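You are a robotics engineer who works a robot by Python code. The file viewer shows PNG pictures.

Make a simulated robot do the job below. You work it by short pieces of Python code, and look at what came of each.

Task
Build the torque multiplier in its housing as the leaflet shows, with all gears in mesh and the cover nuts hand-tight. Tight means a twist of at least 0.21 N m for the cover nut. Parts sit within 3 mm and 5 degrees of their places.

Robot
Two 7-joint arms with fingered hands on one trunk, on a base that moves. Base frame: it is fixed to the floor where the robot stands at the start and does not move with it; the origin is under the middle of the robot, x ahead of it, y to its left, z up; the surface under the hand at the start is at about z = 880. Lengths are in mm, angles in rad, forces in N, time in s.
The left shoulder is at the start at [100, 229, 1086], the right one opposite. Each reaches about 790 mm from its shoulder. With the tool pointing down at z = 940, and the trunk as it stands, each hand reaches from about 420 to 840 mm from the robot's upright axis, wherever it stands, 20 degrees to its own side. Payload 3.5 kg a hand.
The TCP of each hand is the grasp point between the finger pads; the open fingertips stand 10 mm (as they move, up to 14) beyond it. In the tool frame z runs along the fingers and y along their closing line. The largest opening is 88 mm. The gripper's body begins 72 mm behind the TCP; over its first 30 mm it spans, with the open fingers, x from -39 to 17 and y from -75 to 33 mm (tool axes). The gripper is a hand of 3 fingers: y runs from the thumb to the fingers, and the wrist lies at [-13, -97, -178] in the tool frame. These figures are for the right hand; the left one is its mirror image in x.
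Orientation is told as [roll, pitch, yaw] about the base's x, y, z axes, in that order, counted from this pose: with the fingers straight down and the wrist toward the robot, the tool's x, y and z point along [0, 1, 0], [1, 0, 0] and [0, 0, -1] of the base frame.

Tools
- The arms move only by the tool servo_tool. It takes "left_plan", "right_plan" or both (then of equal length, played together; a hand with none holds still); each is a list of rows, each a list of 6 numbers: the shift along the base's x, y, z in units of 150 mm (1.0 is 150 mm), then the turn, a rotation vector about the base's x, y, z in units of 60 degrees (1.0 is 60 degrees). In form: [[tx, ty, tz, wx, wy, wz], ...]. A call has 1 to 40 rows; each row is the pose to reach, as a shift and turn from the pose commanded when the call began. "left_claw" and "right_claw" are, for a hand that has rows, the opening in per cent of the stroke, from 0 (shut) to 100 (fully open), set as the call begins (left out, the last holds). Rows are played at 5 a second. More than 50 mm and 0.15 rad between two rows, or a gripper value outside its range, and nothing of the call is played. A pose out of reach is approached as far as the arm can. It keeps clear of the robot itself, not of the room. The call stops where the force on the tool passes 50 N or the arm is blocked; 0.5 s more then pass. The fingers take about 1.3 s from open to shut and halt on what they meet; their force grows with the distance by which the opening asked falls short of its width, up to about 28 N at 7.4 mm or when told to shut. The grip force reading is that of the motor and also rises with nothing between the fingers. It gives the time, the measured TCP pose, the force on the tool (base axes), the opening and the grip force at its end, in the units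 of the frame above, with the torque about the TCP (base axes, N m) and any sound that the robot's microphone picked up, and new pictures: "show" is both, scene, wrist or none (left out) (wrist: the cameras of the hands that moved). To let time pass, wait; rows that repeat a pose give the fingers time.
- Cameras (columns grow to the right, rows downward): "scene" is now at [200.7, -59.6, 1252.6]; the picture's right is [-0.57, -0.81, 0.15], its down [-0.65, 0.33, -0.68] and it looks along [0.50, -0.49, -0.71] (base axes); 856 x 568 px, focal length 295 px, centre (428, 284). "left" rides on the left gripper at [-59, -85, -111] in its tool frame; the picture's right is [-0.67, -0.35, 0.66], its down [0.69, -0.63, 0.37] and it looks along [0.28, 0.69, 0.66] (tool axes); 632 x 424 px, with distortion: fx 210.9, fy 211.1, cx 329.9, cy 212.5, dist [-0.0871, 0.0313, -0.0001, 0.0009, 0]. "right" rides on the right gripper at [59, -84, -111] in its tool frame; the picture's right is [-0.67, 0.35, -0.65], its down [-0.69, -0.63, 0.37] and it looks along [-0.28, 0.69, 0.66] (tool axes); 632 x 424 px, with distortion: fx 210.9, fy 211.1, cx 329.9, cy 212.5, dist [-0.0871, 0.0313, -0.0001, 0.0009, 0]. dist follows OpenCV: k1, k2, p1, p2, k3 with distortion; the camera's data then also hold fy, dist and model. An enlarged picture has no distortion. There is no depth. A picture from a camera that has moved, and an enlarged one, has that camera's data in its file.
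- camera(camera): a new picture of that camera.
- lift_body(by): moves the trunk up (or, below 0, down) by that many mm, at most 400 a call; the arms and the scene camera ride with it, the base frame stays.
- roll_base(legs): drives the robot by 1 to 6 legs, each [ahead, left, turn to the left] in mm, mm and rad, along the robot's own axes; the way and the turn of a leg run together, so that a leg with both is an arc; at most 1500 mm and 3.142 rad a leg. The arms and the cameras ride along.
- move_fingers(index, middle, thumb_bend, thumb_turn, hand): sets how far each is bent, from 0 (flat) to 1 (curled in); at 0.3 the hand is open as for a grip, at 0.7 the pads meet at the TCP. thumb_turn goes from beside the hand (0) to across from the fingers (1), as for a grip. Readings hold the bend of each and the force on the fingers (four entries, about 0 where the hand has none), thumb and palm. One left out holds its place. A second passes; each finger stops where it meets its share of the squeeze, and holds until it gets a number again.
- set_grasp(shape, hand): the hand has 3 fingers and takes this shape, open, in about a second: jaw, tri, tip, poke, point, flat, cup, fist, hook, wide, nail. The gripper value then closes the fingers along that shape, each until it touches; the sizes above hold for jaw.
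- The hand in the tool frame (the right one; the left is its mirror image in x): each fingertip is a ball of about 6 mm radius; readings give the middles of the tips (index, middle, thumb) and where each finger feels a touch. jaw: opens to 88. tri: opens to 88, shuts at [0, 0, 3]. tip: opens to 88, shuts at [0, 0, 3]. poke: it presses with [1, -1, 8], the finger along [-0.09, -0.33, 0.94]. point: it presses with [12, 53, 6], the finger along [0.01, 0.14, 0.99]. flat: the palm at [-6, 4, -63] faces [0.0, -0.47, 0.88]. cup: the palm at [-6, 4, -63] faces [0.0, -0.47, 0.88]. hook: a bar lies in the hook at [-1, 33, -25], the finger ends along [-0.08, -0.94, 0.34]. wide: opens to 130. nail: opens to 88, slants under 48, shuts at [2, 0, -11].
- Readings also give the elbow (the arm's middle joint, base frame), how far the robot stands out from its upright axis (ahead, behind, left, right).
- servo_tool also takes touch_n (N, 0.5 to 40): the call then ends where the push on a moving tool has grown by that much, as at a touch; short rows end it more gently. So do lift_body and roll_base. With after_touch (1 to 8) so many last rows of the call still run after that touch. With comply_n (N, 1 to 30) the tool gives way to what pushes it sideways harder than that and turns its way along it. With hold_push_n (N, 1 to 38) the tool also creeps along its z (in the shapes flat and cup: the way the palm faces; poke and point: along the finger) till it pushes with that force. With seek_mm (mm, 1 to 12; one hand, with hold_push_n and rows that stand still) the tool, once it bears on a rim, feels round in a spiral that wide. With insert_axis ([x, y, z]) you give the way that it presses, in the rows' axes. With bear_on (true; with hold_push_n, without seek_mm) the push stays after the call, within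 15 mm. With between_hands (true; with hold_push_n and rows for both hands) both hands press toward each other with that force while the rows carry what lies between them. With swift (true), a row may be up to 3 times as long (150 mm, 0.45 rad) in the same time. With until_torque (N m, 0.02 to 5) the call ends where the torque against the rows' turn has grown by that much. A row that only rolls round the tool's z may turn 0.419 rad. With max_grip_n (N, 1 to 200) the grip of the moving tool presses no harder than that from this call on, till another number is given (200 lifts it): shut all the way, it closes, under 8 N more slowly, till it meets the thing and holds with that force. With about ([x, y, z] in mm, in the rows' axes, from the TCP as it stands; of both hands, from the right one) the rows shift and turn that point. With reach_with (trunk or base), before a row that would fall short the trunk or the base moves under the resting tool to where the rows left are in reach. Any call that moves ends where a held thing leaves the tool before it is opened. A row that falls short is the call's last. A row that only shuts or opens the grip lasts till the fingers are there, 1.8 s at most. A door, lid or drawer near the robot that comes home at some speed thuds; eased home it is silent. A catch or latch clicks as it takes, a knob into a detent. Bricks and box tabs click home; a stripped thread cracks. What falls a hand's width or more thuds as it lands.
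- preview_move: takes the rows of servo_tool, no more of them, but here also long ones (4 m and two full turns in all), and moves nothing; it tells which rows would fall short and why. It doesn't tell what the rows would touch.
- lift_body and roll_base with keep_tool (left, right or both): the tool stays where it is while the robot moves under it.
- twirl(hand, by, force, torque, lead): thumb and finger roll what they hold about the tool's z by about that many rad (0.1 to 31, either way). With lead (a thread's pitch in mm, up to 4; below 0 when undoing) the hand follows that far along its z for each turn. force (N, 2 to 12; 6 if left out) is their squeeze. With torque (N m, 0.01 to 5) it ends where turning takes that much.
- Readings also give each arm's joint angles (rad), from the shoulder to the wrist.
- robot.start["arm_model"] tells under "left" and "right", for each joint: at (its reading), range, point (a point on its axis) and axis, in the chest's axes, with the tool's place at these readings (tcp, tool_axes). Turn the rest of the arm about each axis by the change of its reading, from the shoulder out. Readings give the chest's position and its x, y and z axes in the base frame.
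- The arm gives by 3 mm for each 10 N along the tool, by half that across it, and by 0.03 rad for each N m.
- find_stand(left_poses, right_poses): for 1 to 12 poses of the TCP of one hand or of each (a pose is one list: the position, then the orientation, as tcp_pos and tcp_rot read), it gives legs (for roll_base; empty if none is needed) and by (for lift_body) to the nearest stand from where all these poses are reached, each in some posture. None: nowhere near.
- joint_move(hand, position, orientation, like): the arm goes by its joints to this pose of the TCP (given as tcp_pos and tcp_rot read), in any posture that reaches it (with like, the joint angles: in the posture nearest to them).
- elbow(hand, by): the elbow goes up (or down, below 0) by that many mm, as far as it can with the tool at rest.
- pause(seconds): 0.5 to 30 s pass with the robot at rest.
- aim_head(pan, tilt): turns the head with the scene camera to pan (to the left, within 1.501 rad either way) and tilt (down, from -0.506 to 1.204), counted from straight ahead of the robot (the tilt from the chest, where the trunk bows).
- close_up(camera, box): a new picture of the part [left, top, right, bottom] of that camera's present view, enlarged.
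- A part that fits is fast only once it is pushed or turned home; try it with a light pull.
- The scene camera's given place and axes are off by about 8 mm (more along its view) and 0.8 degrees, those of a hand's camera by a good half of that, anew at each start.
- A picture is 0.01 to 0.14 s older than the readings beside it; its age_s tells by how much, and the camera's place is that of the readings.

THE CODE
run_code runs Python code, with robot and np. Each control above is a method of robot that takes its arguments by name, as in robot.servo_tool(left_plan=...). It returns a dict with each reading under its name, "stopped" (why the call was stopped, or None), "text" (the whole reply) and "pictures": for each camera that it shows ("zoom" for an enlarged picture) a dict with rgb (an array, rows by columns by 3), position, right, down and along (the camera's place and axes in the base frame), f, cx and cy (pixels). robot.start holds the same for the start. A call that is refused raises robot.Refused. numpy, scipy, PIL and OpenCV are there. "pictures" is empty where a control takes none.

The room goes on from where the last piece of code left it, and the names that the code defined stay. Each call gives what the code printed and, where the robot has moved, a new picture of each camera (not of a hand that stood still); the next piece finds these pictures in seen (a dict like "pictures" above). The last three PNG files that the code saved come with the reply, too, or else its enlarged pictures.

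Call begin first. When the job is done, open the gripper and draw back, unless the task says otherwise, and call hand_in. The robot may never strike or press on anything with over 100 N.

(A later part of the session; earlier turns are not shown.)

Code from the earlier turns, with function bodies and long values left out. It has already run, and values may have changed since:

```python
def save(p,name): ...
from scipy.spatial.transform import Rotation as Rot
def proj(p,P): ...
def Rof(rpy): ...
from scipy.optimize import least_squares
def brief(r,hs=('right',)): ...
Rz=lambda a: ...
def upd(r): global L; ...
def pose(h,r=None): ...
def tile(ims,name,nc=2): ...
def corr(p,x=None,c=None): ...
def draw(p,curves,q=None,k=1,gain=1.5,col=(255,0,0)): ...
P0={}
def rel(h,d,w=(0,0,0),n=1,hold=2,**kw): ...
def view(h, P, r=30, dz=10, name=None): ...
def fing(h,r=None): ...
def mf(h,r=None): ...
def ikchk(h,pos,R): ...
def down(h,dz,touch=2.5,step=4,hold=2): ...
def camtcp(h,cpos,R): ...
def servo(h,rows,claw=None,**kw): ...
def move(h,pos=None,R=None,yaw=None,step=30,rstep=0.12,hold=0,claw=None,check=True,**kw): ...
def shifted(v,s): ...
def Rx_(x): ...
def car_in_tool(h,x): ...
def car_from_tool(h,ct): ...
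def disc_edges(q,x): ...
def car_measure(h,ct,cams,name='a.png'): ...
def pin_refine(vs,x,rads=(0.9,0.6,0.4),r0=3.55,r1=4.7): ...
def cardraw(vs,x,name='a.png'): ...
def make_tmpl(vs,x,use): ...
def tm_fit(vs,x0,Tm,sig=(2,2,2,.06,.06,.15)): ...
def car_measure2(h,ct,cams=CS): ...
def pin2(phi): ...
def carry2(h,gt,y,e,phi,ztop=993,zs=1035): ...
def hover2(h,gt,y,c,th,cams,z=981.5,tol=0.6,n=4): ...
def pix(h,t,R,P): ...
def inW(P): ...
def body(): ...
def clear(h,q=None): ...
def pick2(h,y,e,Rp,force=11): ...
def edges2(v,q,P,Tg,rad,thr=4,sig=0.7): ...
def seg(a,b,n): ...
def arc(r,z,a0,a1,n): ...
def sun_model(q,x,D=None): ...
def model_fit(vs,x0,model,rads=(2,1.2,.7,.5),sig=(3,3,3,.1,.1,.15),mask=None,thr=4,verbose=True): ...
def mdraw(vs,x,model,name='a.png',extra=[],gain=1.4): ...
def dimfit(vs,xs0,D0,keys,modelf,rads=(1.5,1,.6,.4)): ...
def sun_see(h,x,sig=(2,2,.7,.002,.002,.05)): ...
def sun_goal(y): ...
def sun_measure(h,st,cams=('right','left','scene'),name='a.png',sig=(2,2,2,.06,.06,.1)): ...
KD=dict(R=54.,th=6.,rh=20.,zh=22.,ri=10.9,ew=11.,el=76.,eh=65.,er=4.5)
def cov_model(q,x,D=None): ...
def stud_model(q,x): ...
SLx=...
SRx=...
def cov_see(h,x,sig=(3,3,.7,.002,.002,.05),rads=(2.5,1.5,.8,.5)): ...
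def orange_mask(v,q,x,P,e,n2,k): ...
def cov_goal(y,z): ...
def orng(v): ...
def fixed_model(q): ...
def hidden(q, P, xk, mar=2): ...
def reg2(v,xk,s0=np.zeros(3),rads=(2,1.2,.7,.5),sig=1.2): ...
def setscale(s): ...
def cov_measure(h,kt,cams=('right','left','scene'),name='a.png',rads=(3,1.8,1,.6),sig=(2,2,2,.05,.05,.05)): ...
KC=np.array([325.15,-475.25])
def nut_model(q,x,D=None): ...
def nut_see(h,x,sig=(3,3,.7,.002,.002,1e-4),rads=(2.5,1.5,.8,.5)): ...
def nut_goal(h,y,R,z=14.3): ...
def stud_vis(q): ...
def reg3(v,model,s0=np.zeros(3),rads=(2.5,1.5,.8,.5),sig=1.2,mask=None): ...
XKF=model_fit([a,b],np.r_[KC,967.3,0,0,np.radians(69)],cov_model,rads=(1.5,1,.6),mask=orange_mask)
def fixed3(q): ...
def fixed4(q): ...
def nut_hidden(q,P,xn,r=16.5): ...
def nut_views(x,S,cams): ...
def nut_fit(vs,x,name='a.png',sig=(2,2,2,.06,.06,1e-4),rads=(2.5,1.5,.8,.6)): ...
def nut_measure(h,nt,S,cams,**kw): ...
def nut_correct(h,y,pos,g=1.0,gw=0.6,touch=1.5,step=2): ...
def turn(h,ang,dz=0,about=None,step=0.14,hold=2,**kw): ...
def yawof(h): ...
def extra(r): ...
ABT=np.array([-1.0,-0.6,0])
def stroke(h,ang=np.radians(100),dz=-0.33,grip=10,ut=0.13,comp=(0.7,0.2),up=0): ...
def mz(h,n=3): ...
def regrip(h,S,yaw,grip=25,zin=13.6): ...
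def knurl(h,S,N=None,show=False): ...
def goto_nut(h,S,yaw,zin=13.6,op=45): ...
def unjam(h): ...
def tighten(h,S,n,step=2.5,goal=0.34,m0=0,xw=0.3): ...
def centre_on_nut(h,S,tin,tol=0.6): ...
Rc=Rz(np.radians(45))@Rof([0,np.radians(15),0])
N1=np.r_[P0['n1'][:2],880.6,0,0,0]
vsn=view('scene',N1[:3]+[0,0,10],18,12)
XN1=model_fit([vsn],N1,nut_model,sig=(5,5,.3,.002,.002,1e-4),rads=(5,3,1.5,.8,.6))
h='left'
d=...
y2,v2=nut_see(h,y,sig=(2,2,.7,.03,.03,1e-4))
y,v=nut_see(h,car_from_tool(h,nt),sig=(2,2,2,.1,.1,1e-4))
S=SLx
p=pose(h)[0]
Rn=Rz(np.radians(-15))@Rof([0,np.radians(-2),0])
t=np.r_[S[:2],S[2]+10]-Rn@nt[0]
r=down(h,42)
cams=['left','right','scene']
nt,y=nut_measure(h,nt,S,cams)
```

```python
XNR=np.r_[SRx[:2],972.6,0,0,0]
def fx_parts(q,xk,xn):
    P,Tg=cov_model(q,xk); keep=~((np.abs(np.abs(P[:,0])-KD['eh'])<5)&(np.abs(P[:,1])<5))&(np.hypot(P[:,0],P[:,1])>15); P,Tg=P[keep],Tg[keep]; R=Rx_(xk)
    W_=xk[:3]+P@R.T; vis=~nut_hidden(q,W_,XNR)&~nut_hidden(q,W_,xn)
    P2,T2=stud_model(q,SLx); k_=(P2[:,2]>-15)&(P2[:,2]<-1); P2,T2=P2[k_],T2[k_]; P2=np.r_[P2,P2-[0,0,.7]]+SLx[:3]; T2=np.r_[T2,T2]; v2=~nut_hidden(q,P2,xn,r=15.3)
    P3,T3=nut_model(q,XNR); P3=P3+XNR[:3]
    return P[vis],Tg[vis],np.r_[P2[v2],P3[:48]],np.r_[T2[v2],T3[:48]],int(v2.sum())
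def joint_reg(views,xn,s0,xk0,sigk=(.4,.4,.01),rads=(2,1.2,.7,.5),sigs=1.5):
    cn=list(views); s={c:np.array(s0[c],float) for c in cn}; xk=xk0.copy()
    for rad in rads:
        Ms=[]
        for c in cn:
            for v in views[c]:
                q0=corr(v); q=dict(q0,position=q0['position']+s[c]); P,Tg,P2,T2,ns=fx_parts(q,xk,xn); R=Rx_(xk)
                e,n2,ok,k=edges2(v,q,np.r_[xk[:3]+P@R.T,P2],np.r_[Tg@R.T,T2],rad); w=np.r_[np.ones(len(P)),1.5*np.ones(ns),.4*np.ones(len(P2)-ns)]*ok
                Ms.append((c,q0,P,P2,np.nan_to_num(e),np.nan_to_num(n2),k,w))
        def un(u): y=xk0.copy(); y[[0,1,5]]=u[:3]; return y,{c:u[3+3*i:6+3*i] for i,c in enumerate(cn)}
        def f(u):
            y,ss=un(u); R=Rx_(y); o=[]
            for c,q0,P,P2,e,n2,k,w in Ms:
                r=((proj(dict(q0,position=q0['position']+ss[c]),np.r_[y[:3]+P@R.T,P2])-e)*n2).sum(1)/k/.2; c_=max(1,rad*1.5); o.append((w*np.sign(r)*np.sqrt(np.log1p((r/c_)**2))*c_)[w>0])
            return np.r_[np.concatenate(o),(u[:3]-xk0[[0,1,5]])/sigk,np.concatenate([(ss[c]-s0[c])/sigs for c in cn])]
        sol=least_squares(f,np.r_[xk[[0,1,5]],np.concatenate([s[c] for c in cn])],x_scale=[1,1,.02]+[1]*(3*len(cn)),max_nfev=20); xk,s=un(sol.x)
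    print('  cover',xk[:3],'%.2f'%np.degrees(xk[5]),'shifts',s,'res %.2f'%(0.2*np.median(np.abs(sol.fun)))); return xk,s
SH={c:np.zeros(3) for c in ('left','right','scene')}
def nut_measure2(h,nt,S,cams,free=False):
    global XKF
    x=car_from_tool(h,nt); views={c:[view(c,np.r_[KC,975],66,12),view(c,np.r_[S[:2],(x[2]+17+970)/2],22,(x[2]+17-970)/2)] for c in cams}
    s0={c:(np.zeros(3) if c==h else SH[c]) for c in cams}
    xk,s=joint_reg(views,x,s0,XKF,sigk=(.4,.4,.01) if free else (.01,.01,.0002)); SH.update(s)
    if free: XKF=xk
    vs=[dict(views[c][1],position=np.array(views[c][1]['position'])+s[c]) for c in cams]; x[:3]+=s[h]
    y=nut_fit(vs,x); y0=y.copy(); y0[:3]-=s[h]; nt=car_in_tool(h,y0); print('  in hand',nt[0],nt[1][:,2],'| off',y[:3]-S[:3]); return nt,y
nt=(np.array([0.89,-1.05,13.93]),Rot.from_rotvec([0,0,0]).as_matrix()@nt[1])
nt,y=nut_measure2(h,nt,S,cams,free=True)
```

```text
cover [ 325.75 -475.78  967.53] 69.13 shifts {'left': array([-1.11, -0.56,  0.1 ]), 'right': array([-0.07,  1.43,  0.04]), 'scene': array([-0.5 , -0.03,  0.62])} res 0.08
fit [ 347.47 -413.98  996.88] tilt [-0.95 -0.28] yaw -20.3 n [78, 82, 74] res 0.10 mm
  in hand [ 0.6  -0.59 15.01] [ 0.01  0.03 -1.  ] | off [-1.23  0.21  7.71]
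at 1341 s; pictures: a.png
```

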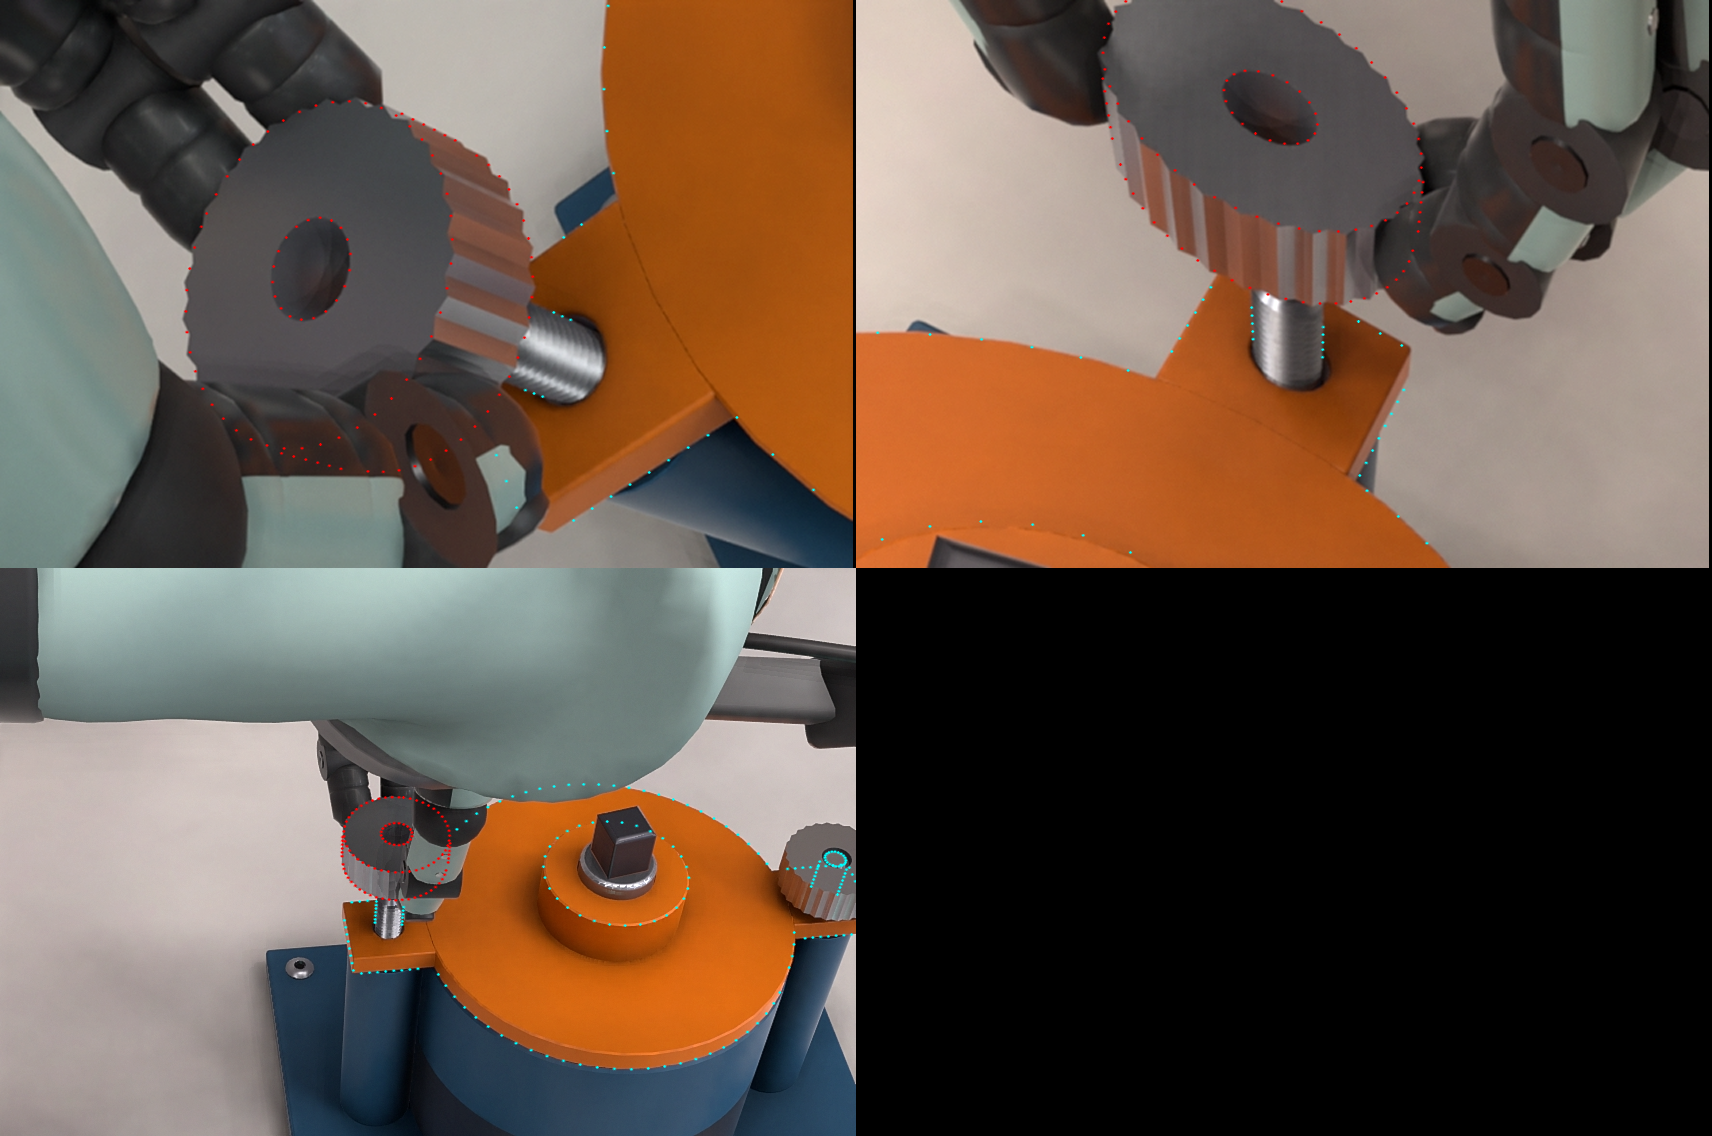

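```python
import inspect
print(pose('left'), pose('right'))
print(h,S,nt,y,cams)
```

```text
(array([ 348.5, -414. , 1011.8]), array([[ 0.26,  0.97,  0.03],
       [ 0.97, -0.26, -0.01],
       [-0.  ,  0.03, -1.  ]])) (array([ 423.3, -552.1, 1030.8]), array([[-0.71,  0.68, -0.19],
       [ 0.71,  0.68, -0.18],
       [ 0.  , -0.26, -0.97]]))
left [ 348.7  -414.19  989.17    0.     -0.     -0.  ] (array([ 0.6 , -0.59, 15.01]), array([[-0.09,  1.  ,  0.01],
       [ 1.  ,  0.09,  0.03],
       [ 0.02,  0.02, -1.  ]])) [ 347.47 -413.98  996.88   -0.02   -0.     -0.35] ['left', 'right', 'scene']
at 1341 s; pictures: none, as the robot has not moved
```

```python
r=nut_correct(h,y,S[:3]+[0,0,3.0],g=0.9)
nt,y=nut_measure2(h,nt,S,cams)
print(y, np.degrees(y[3:5]))
```

```text
correct [ 1.15 -0.34 -4.72] [ 0.57  0.17 -0.  ] -> False [ 0.12 -0.09 -0.88]
  cover [ 325.75 -475.78  967.53] 69.13 shifts {'left': array([-1.05, -0.92, -0.48]), 'right': array([-0.08,  1.47,  0.11]), 'scene': array([-0.54,  0.1 ,  0.69])} res 0.08
fit [ 349.88 -413.89  993.19] tilt [ 0.01 -0.29] yaw -20.4 n [75, 76, 69] res 0.11 mm
  in hand [ 1.07 -0.52 14.62] [ 0.01  0.03 -1.  ] | off [1.18 0.29 4.02]
[ 349.88 -413.89  993.19    0.     -0.01   -0.36] [ 0.01 -0.29]
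at 1342 s; pictures: scene, left, a.png
```

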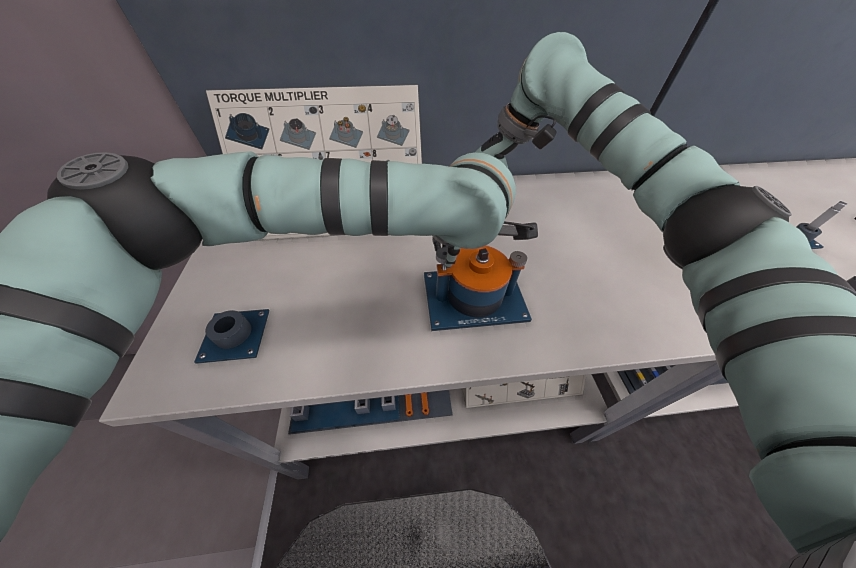

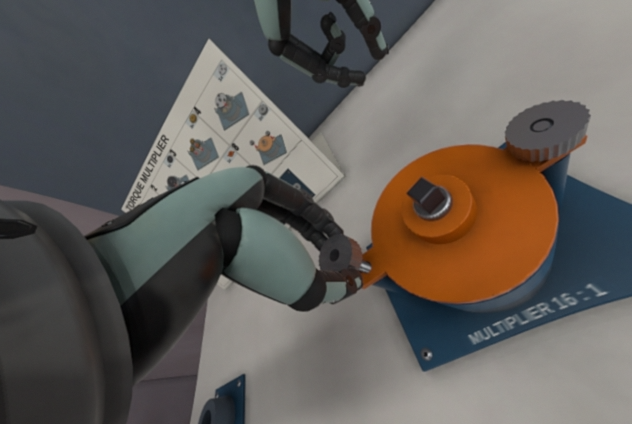

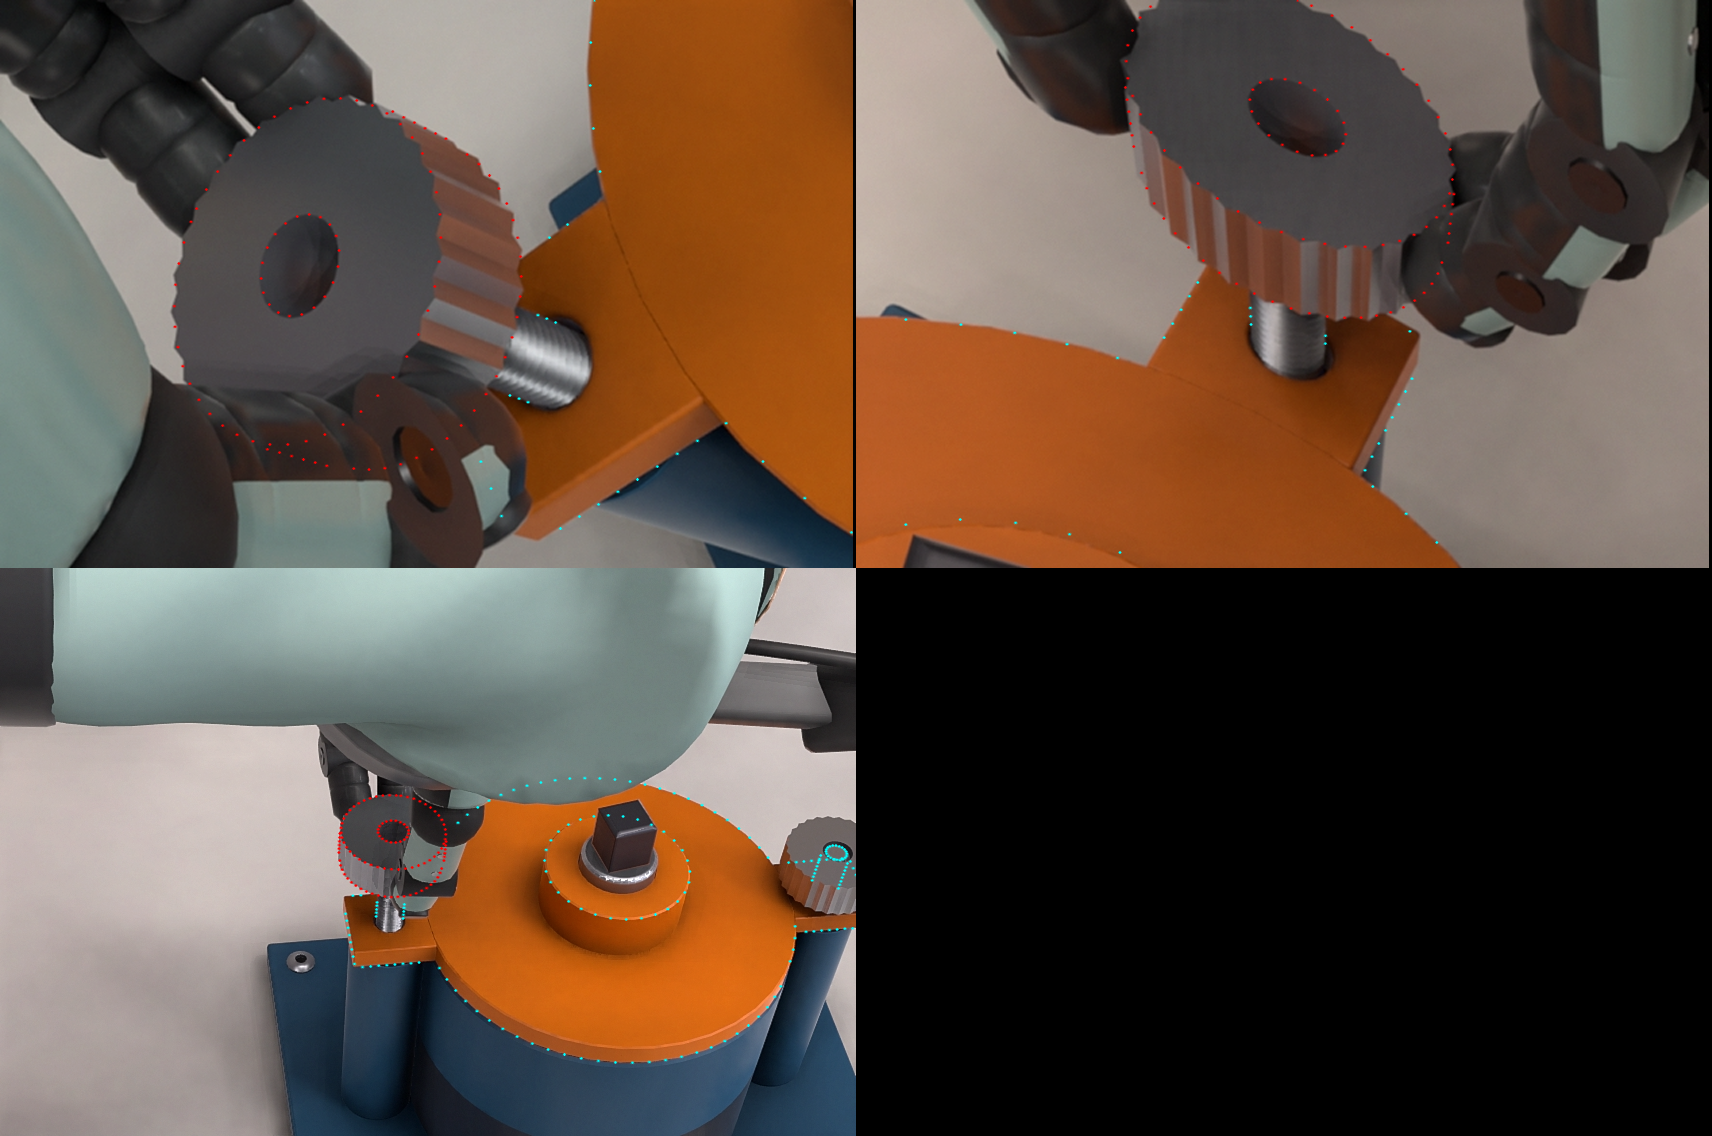

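```python
for i in range(3):
    r=nut_correct(h,y,S[:3]+[0,0,2.5],g=0.7,gw=0)
    nt,y=nut_measure2(h,nt,S,cams)
    if np.linalg.norm(y[:2]-S[:2])<0.45: break
print(y, np.degrees(y[3:5]))
```

```text
correct [-0.82 -0.2  -1.52] [ 0. -0.  0.] -> False [-0.29 -0.08 -0.34]
  cover [ 325.75 -475.78  967.53] 69.13 shifts {'left': array([-1.3 , -0.61,  0.33]), 'right': array([-0.02,  1.4 ,  0.22]), 'scene': array([-0.59,  0.13,  0.81])} res 0.08
fit [ 349.08 -413.62  991.9 ] tilt [ 0.08 -0.26] yaw -20.4 n [76, 76, 74] res 0.11 mm
  in hand [ 0.96 -0.44 14.63] [ 0.    0.03 -1.  ] | off [0.38 0.57 2.73]
correct [-0.26 -0.4  -0.23] [ 0. -0.  0.] -> False [-0.01  0.06 -0.53]
  cover [ 325.75 -475.78  967.53] 69.13 shifts {'left': array([-1.18, -0.64,  0.36]), 'right': array([-0.09,  1.45,  0.09]), 'scene': array([-0.56,  0.08,  0.73])} res 0.09
fit [ 349.16 -413.71  991.82] tilt [ 0.77 -1.17] yaw -20.4 n [80, 79, 72] res 0.11 mm
  in hand [ 0.91 -0.35 14.64] [-0.01  0.02 -1.  ] | off [0.46 0.48 2.66]
correct [-0.32 -0.33 -0.16] [ 0. -0.  0.] -> False [-0.4   0.15  0.03]
  cover [ 325.75 -475.78  967.53] 69.13 shifts {'left': array([ 1.06, -0.01,  0.26]), 'right': array([-0.07,  1.46,  0.11]), 'scene': array([-0.61,  0.09,  0.8 ])} res 0.09
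fit [ 348.31 -414.38  991.02] tilt [ 0.62 -1.17] yaw -20.4 n [81, 76, 73] res 0.11 mm
  in hand [ 0.91 -0.36 14.64] [-0.01  0.02 -1.  ] | off [-0.39 -0.19  1.86]
[ 348.31 -414.38  991.02    0.01   -0.02   -0.36] [ 0.62 -1.17]
at 1345 s; pictures: scene, a.png
```

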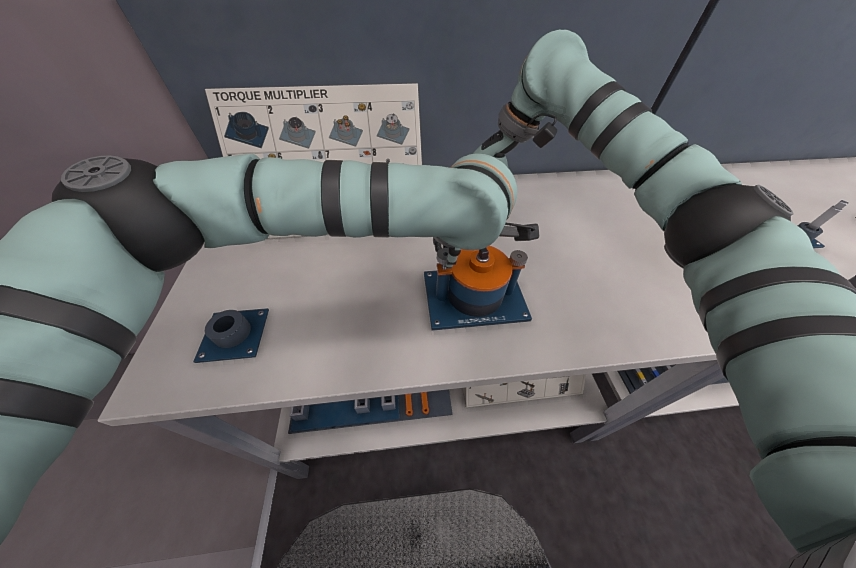

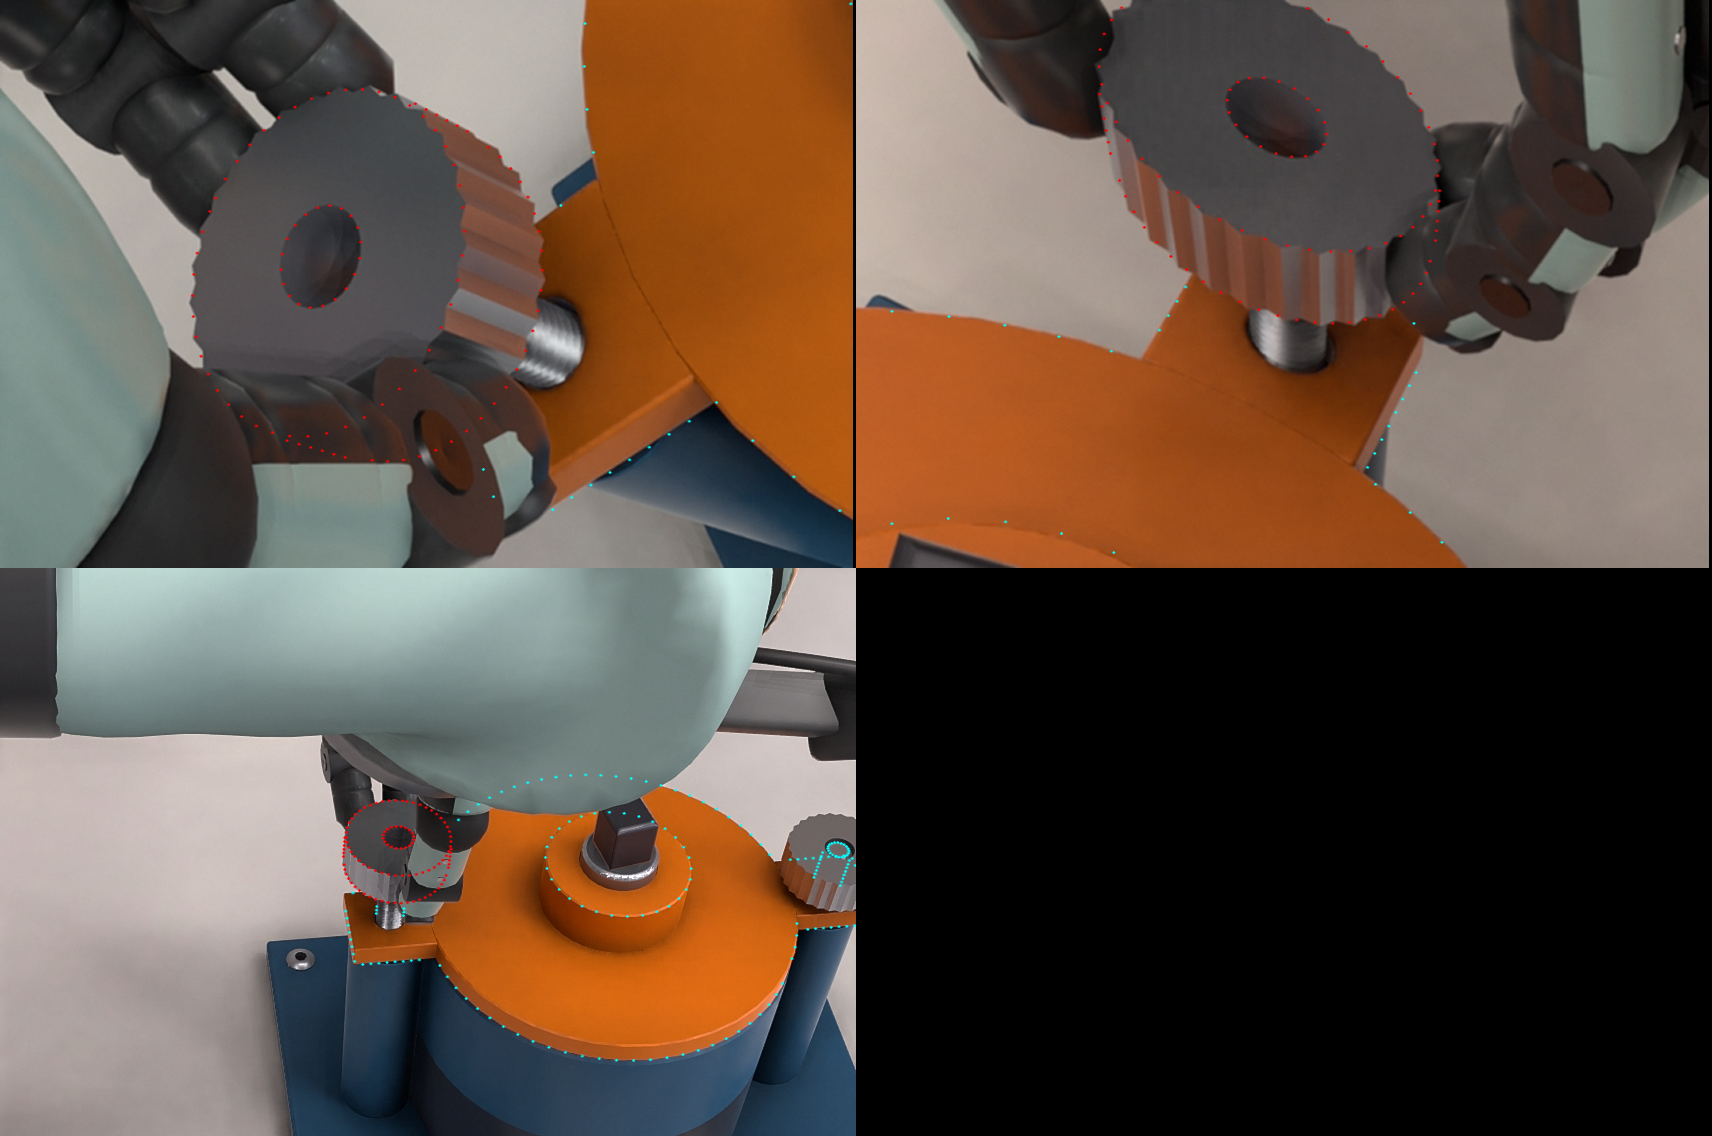

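```python
F0=mf(h); print(F0,pose(h)[0])
for i in range(14):
    r=rel(h,(0,0,-1.2),hold=3); F=mf(h); print(i,pose(h)[0],F,r[h+'_finger forces'],extra(r))
    if F[2]>1.2 or np.linalg.norm(F[:2])>2: break
nt,y=nut_measure2(h,nt,S,cams)
```

```text
[-0.4   0.15  0.03] [ 346.8 -415.3 1005.4]
0 [ 348.2 -415.  1003.9] [-0.23 -0.07 -0.79] [6.2, 3.6, 0.1, 0.1, 9.1, 0.0] []
1 [ 349.6 -416.1 1004.2] [-0.07  0.12 -0.6 ] [6.2, 3.6, 0.0, 0.1, 9.1, 0.0] []
2 [ 348.8 -416.5 1001.5] [-0.27 -0.1  -0.59] [6.1, 3.8, 0.1, 0.1, 9.0, 0.0] []
3 [ 349.6 -416.1 1000.5] [ 0.32 -0.28 -0.44] [6.1, 3.7, 0.0, 0.0, 9.1, 0.0] []
4 [ 348.3 -415.5  998.7] [ 0.06 -0.2  -0.28] [6.1, 3.6, 0.1, 0.0, 9.0, 0.1] []
5 [ 347.2 -415.8  998.4] [-0.08  0.43 -0.75] [6.4, 3.6, 0.1, 0.0, 9.4, 0.0] []
6 [ 347.9 -416.   996.4] [-0.08  0.49 -0.34] [6.2, 3.6, 0.0, 0.1, 9.5, 0.0] []
7 [ 347.7 -416.3  995.7] [ 0.31  0.98 -0.24] [6.1, 3.7, 0.0, 0.0, 9.1, 0.1] []
8 [ 347.  -416.6  994.3] [0.35 1.86 0.32] [6.0, 4.0, 0.0, 0.0, 9.4, 0.0] []
9 [ 348.1 -416.3  992.4] [-0.17  1.96 -0.61] [5.6, 3.6, 0.0, 0.0, 9.1, 0.0] []
10 [ 348.9 -415.5  992.6] [ 0.57  2.41 -1.75] [5.4, 3.7, 0.0, 0.0, 8.7, 0.0] []
  cover [ 325.75 -475.78  967.53] 69.13 shifts {'left': array([-1.03, -0.2 , -0.13]), 'right': array([-0.17,  1.47,  0.04]), 'scene': array([-1.01,  0.63,  1.58])} res 0.09
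fit [ 348.61 -414.18  977.76] tilt [ 0.32 -0.02] yaw -20.3 n [78, 86, 63] res 0.13 mm
  in hand [ 1.54 -0.23 14.73] [ 0.    0.04 -1.  ] | off [ -0.09   0.01 -11.41]
at 1356 s; pictures: scene, left, a.png
```

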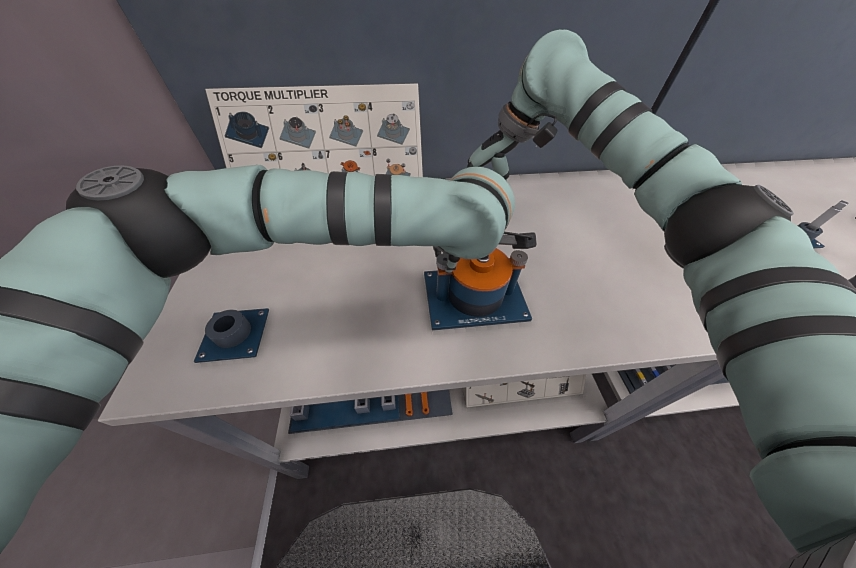

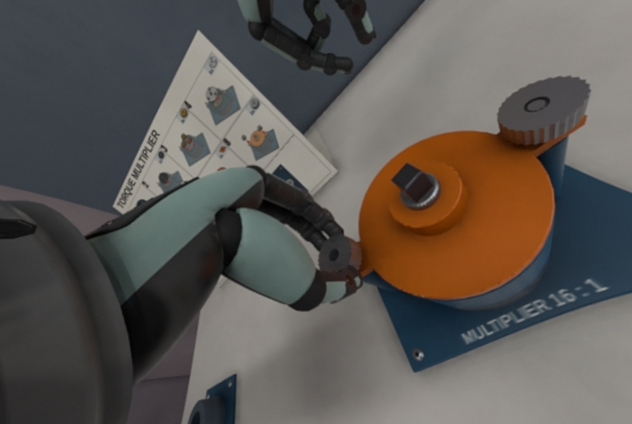

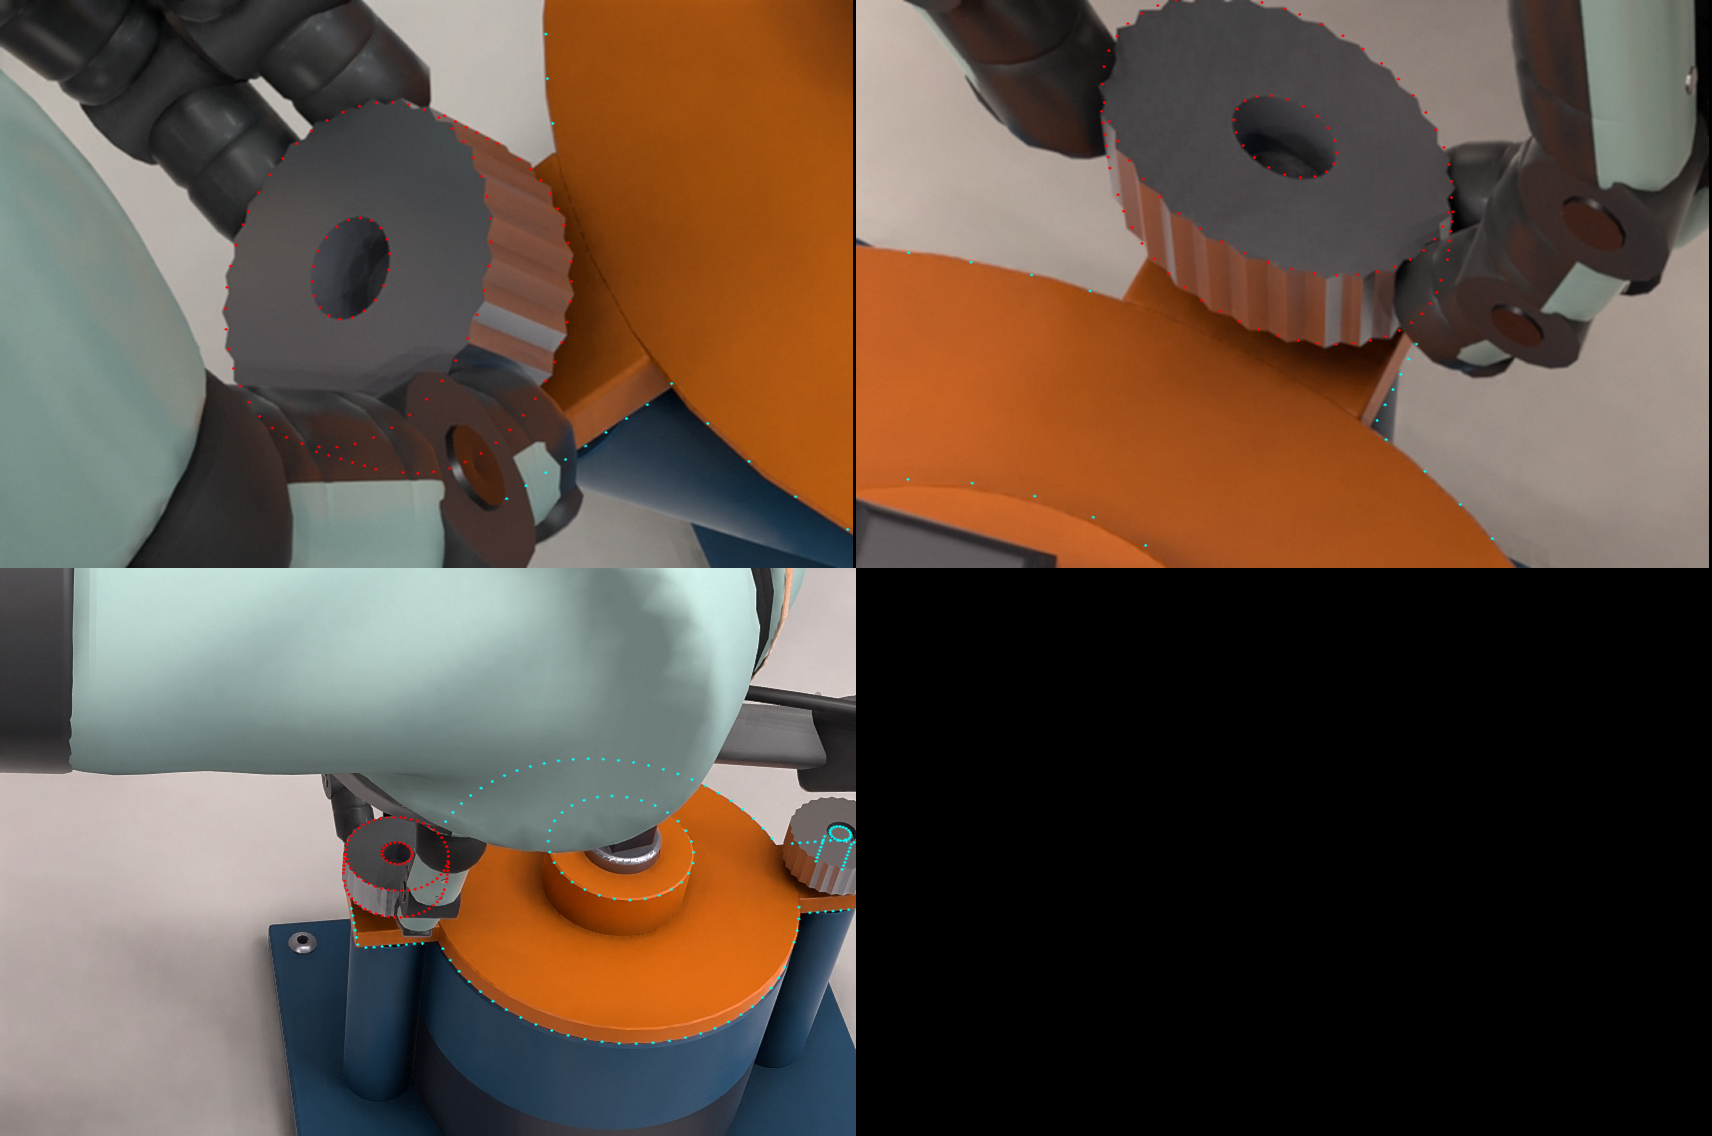

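```python
r=rel(h,(0.1,0.9,0),hold=3); print(pose(h)[0],mf(h))
for i in range(4):
    F=mf(h)
    if F[2]>0.8: break
    r=rel(h,(0,0,-0.6),hold=3); print(pose(h)[0],mf(h))
for i in range(2):
    r=turn(h,np.radians(-50),-0.2,pose(h)[1]@nt[0],until_torque=0.15,hold=3); print(yawof(h),pose(h)[0],mf(h),r[h+'_moment'],r[h+'_finger forces'],extra(r))
    if r['stopped']: break
nt,y=nut_measure2(h,nt,S,cams); print(ABT)
```

```text
[ 349.1 -415.3  992.6] [-1.02  1.61 -0.98]
[ 349.1 -415.3  992.6] [-1.31  1.13 -1.26]
[ 349.2 -415.2  992.3] [-1.59  1.13  0.43]
[ 349.2 -415.2  992.3] [-1.1   0.69  0.78]
[ 349.2 -415.2  992.2] [-1.11  0.78  1.7 ]
-65.08800552686152 [ 348.2 -414.1  990.7] [-0.18 -0.23  1.94] [-0.03, 0.03, 0.01] [5.9, 4.8, 0.0, 0.1, 9.5, 0.1] []
-115.0499252622693 [ 347.8 -413.7  990.3] [ 2.33 -0.52  2.6 ] [-0.01, -0.02, 0.02] [5.9, 5.3, 0.1, 0.1, 9.5, 0.0] []
  cover [ 325.75 -475.78  967.53] 69.14 shifts {'left': array([-0.87,  0.47,  1.2 ]), 'right': array([-0.1 ,  1.37,  0.07]), 'scene': array([-0.61,  0.19,  0.86])} res 0.07
fit [ 348.57 -414.49  977.42] tilt [-0.59  0.32] yaw -120.4 n [77, 55, 86] res 0.11 mm
  in hand [ 1.95 -0.1  14.09] [ 0.01  0.03 -1.  ] | off [ -0.12  -0.31 -11.75]
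[-1.  -0.6  0. ]
at 1364 s; pictures: scene, left, a.png
```

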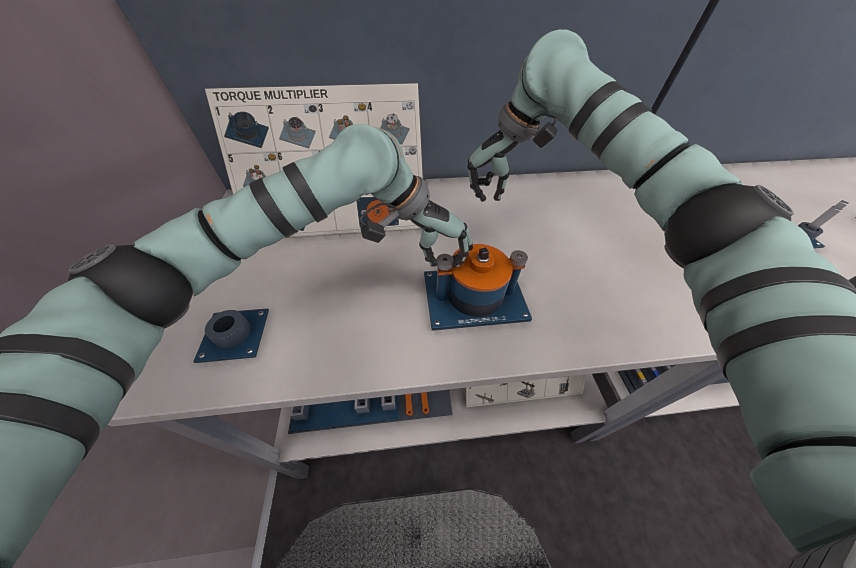

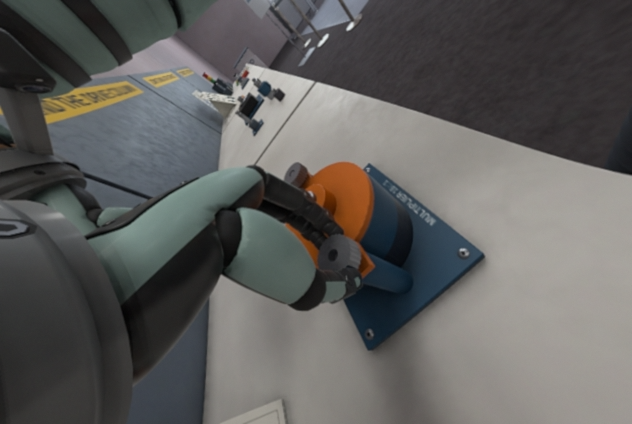

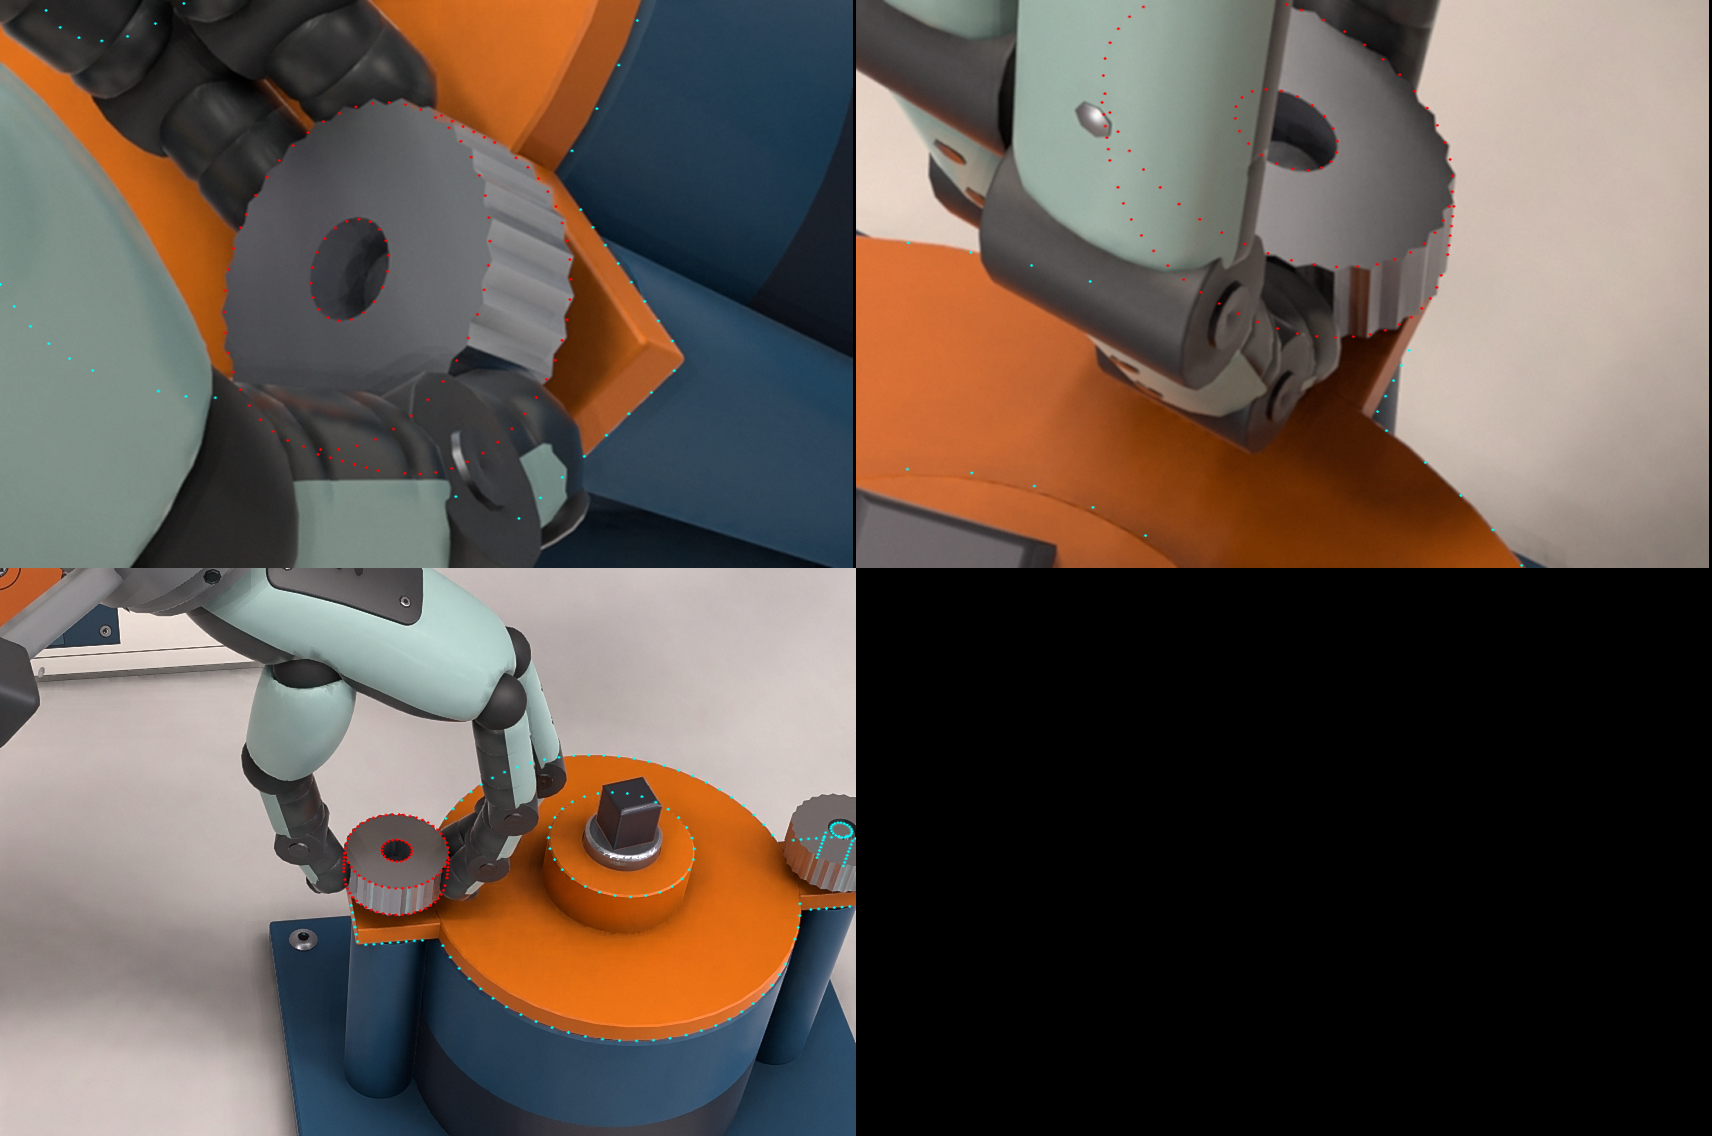

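```python
r=rel(h,(0.5,0,0),hold=2); print(mf(h))
r=stroke(h,dz=-0.33,grip=10,ut=0.13,comp=(0,0))
r=stroke(h,dz=-0.33,grip=10,ut=0.13,comp=(0,0))
nt,y=nut_measure2(h,nt,S,cams)
```

```text
[ 1.04 -1.16  3.78]
t 1375 yaw -15->-115 [349.0, -412.9, 989.6] F0 [ 0.85 -0.59  0.1 ] g 9.2 F [-0.19 -0.72  1.51] M [-0.01, 0.01, 0.02] [6.9, 4.0] 23.2 []
t 1384 yaw -15->-115 [349.2, -414.1, 989.4] F0 [0.69 0.04 0.3 ] g 7.5 F [ 1.47 -2.15 -0.58] M [-0.04, 0.0, 0.03] [7.8, 3.6] 21.4 []
  cover [ 325.75 -475.78  967.53] 69.13 shifts {'left': array([-0.79, -0.61,  0.41]), 'right': array([-0.83, -0.79, -1.48]), 'scene': array([-0.86,  0.45,  1.26])} res 0.08
fit [ 348.56 -414.32  976.87] tilt [-0.4   0.44] yaw -120.3 n [82, 51, 91] res 0.13 mm
  in hand [-0.06 -0.92 12.91] [ 0.01  0.03 -1.  ] | off [ -0.14  -0.13 -12.3 ]
at 1384 s; pictures: scene, a.png
```

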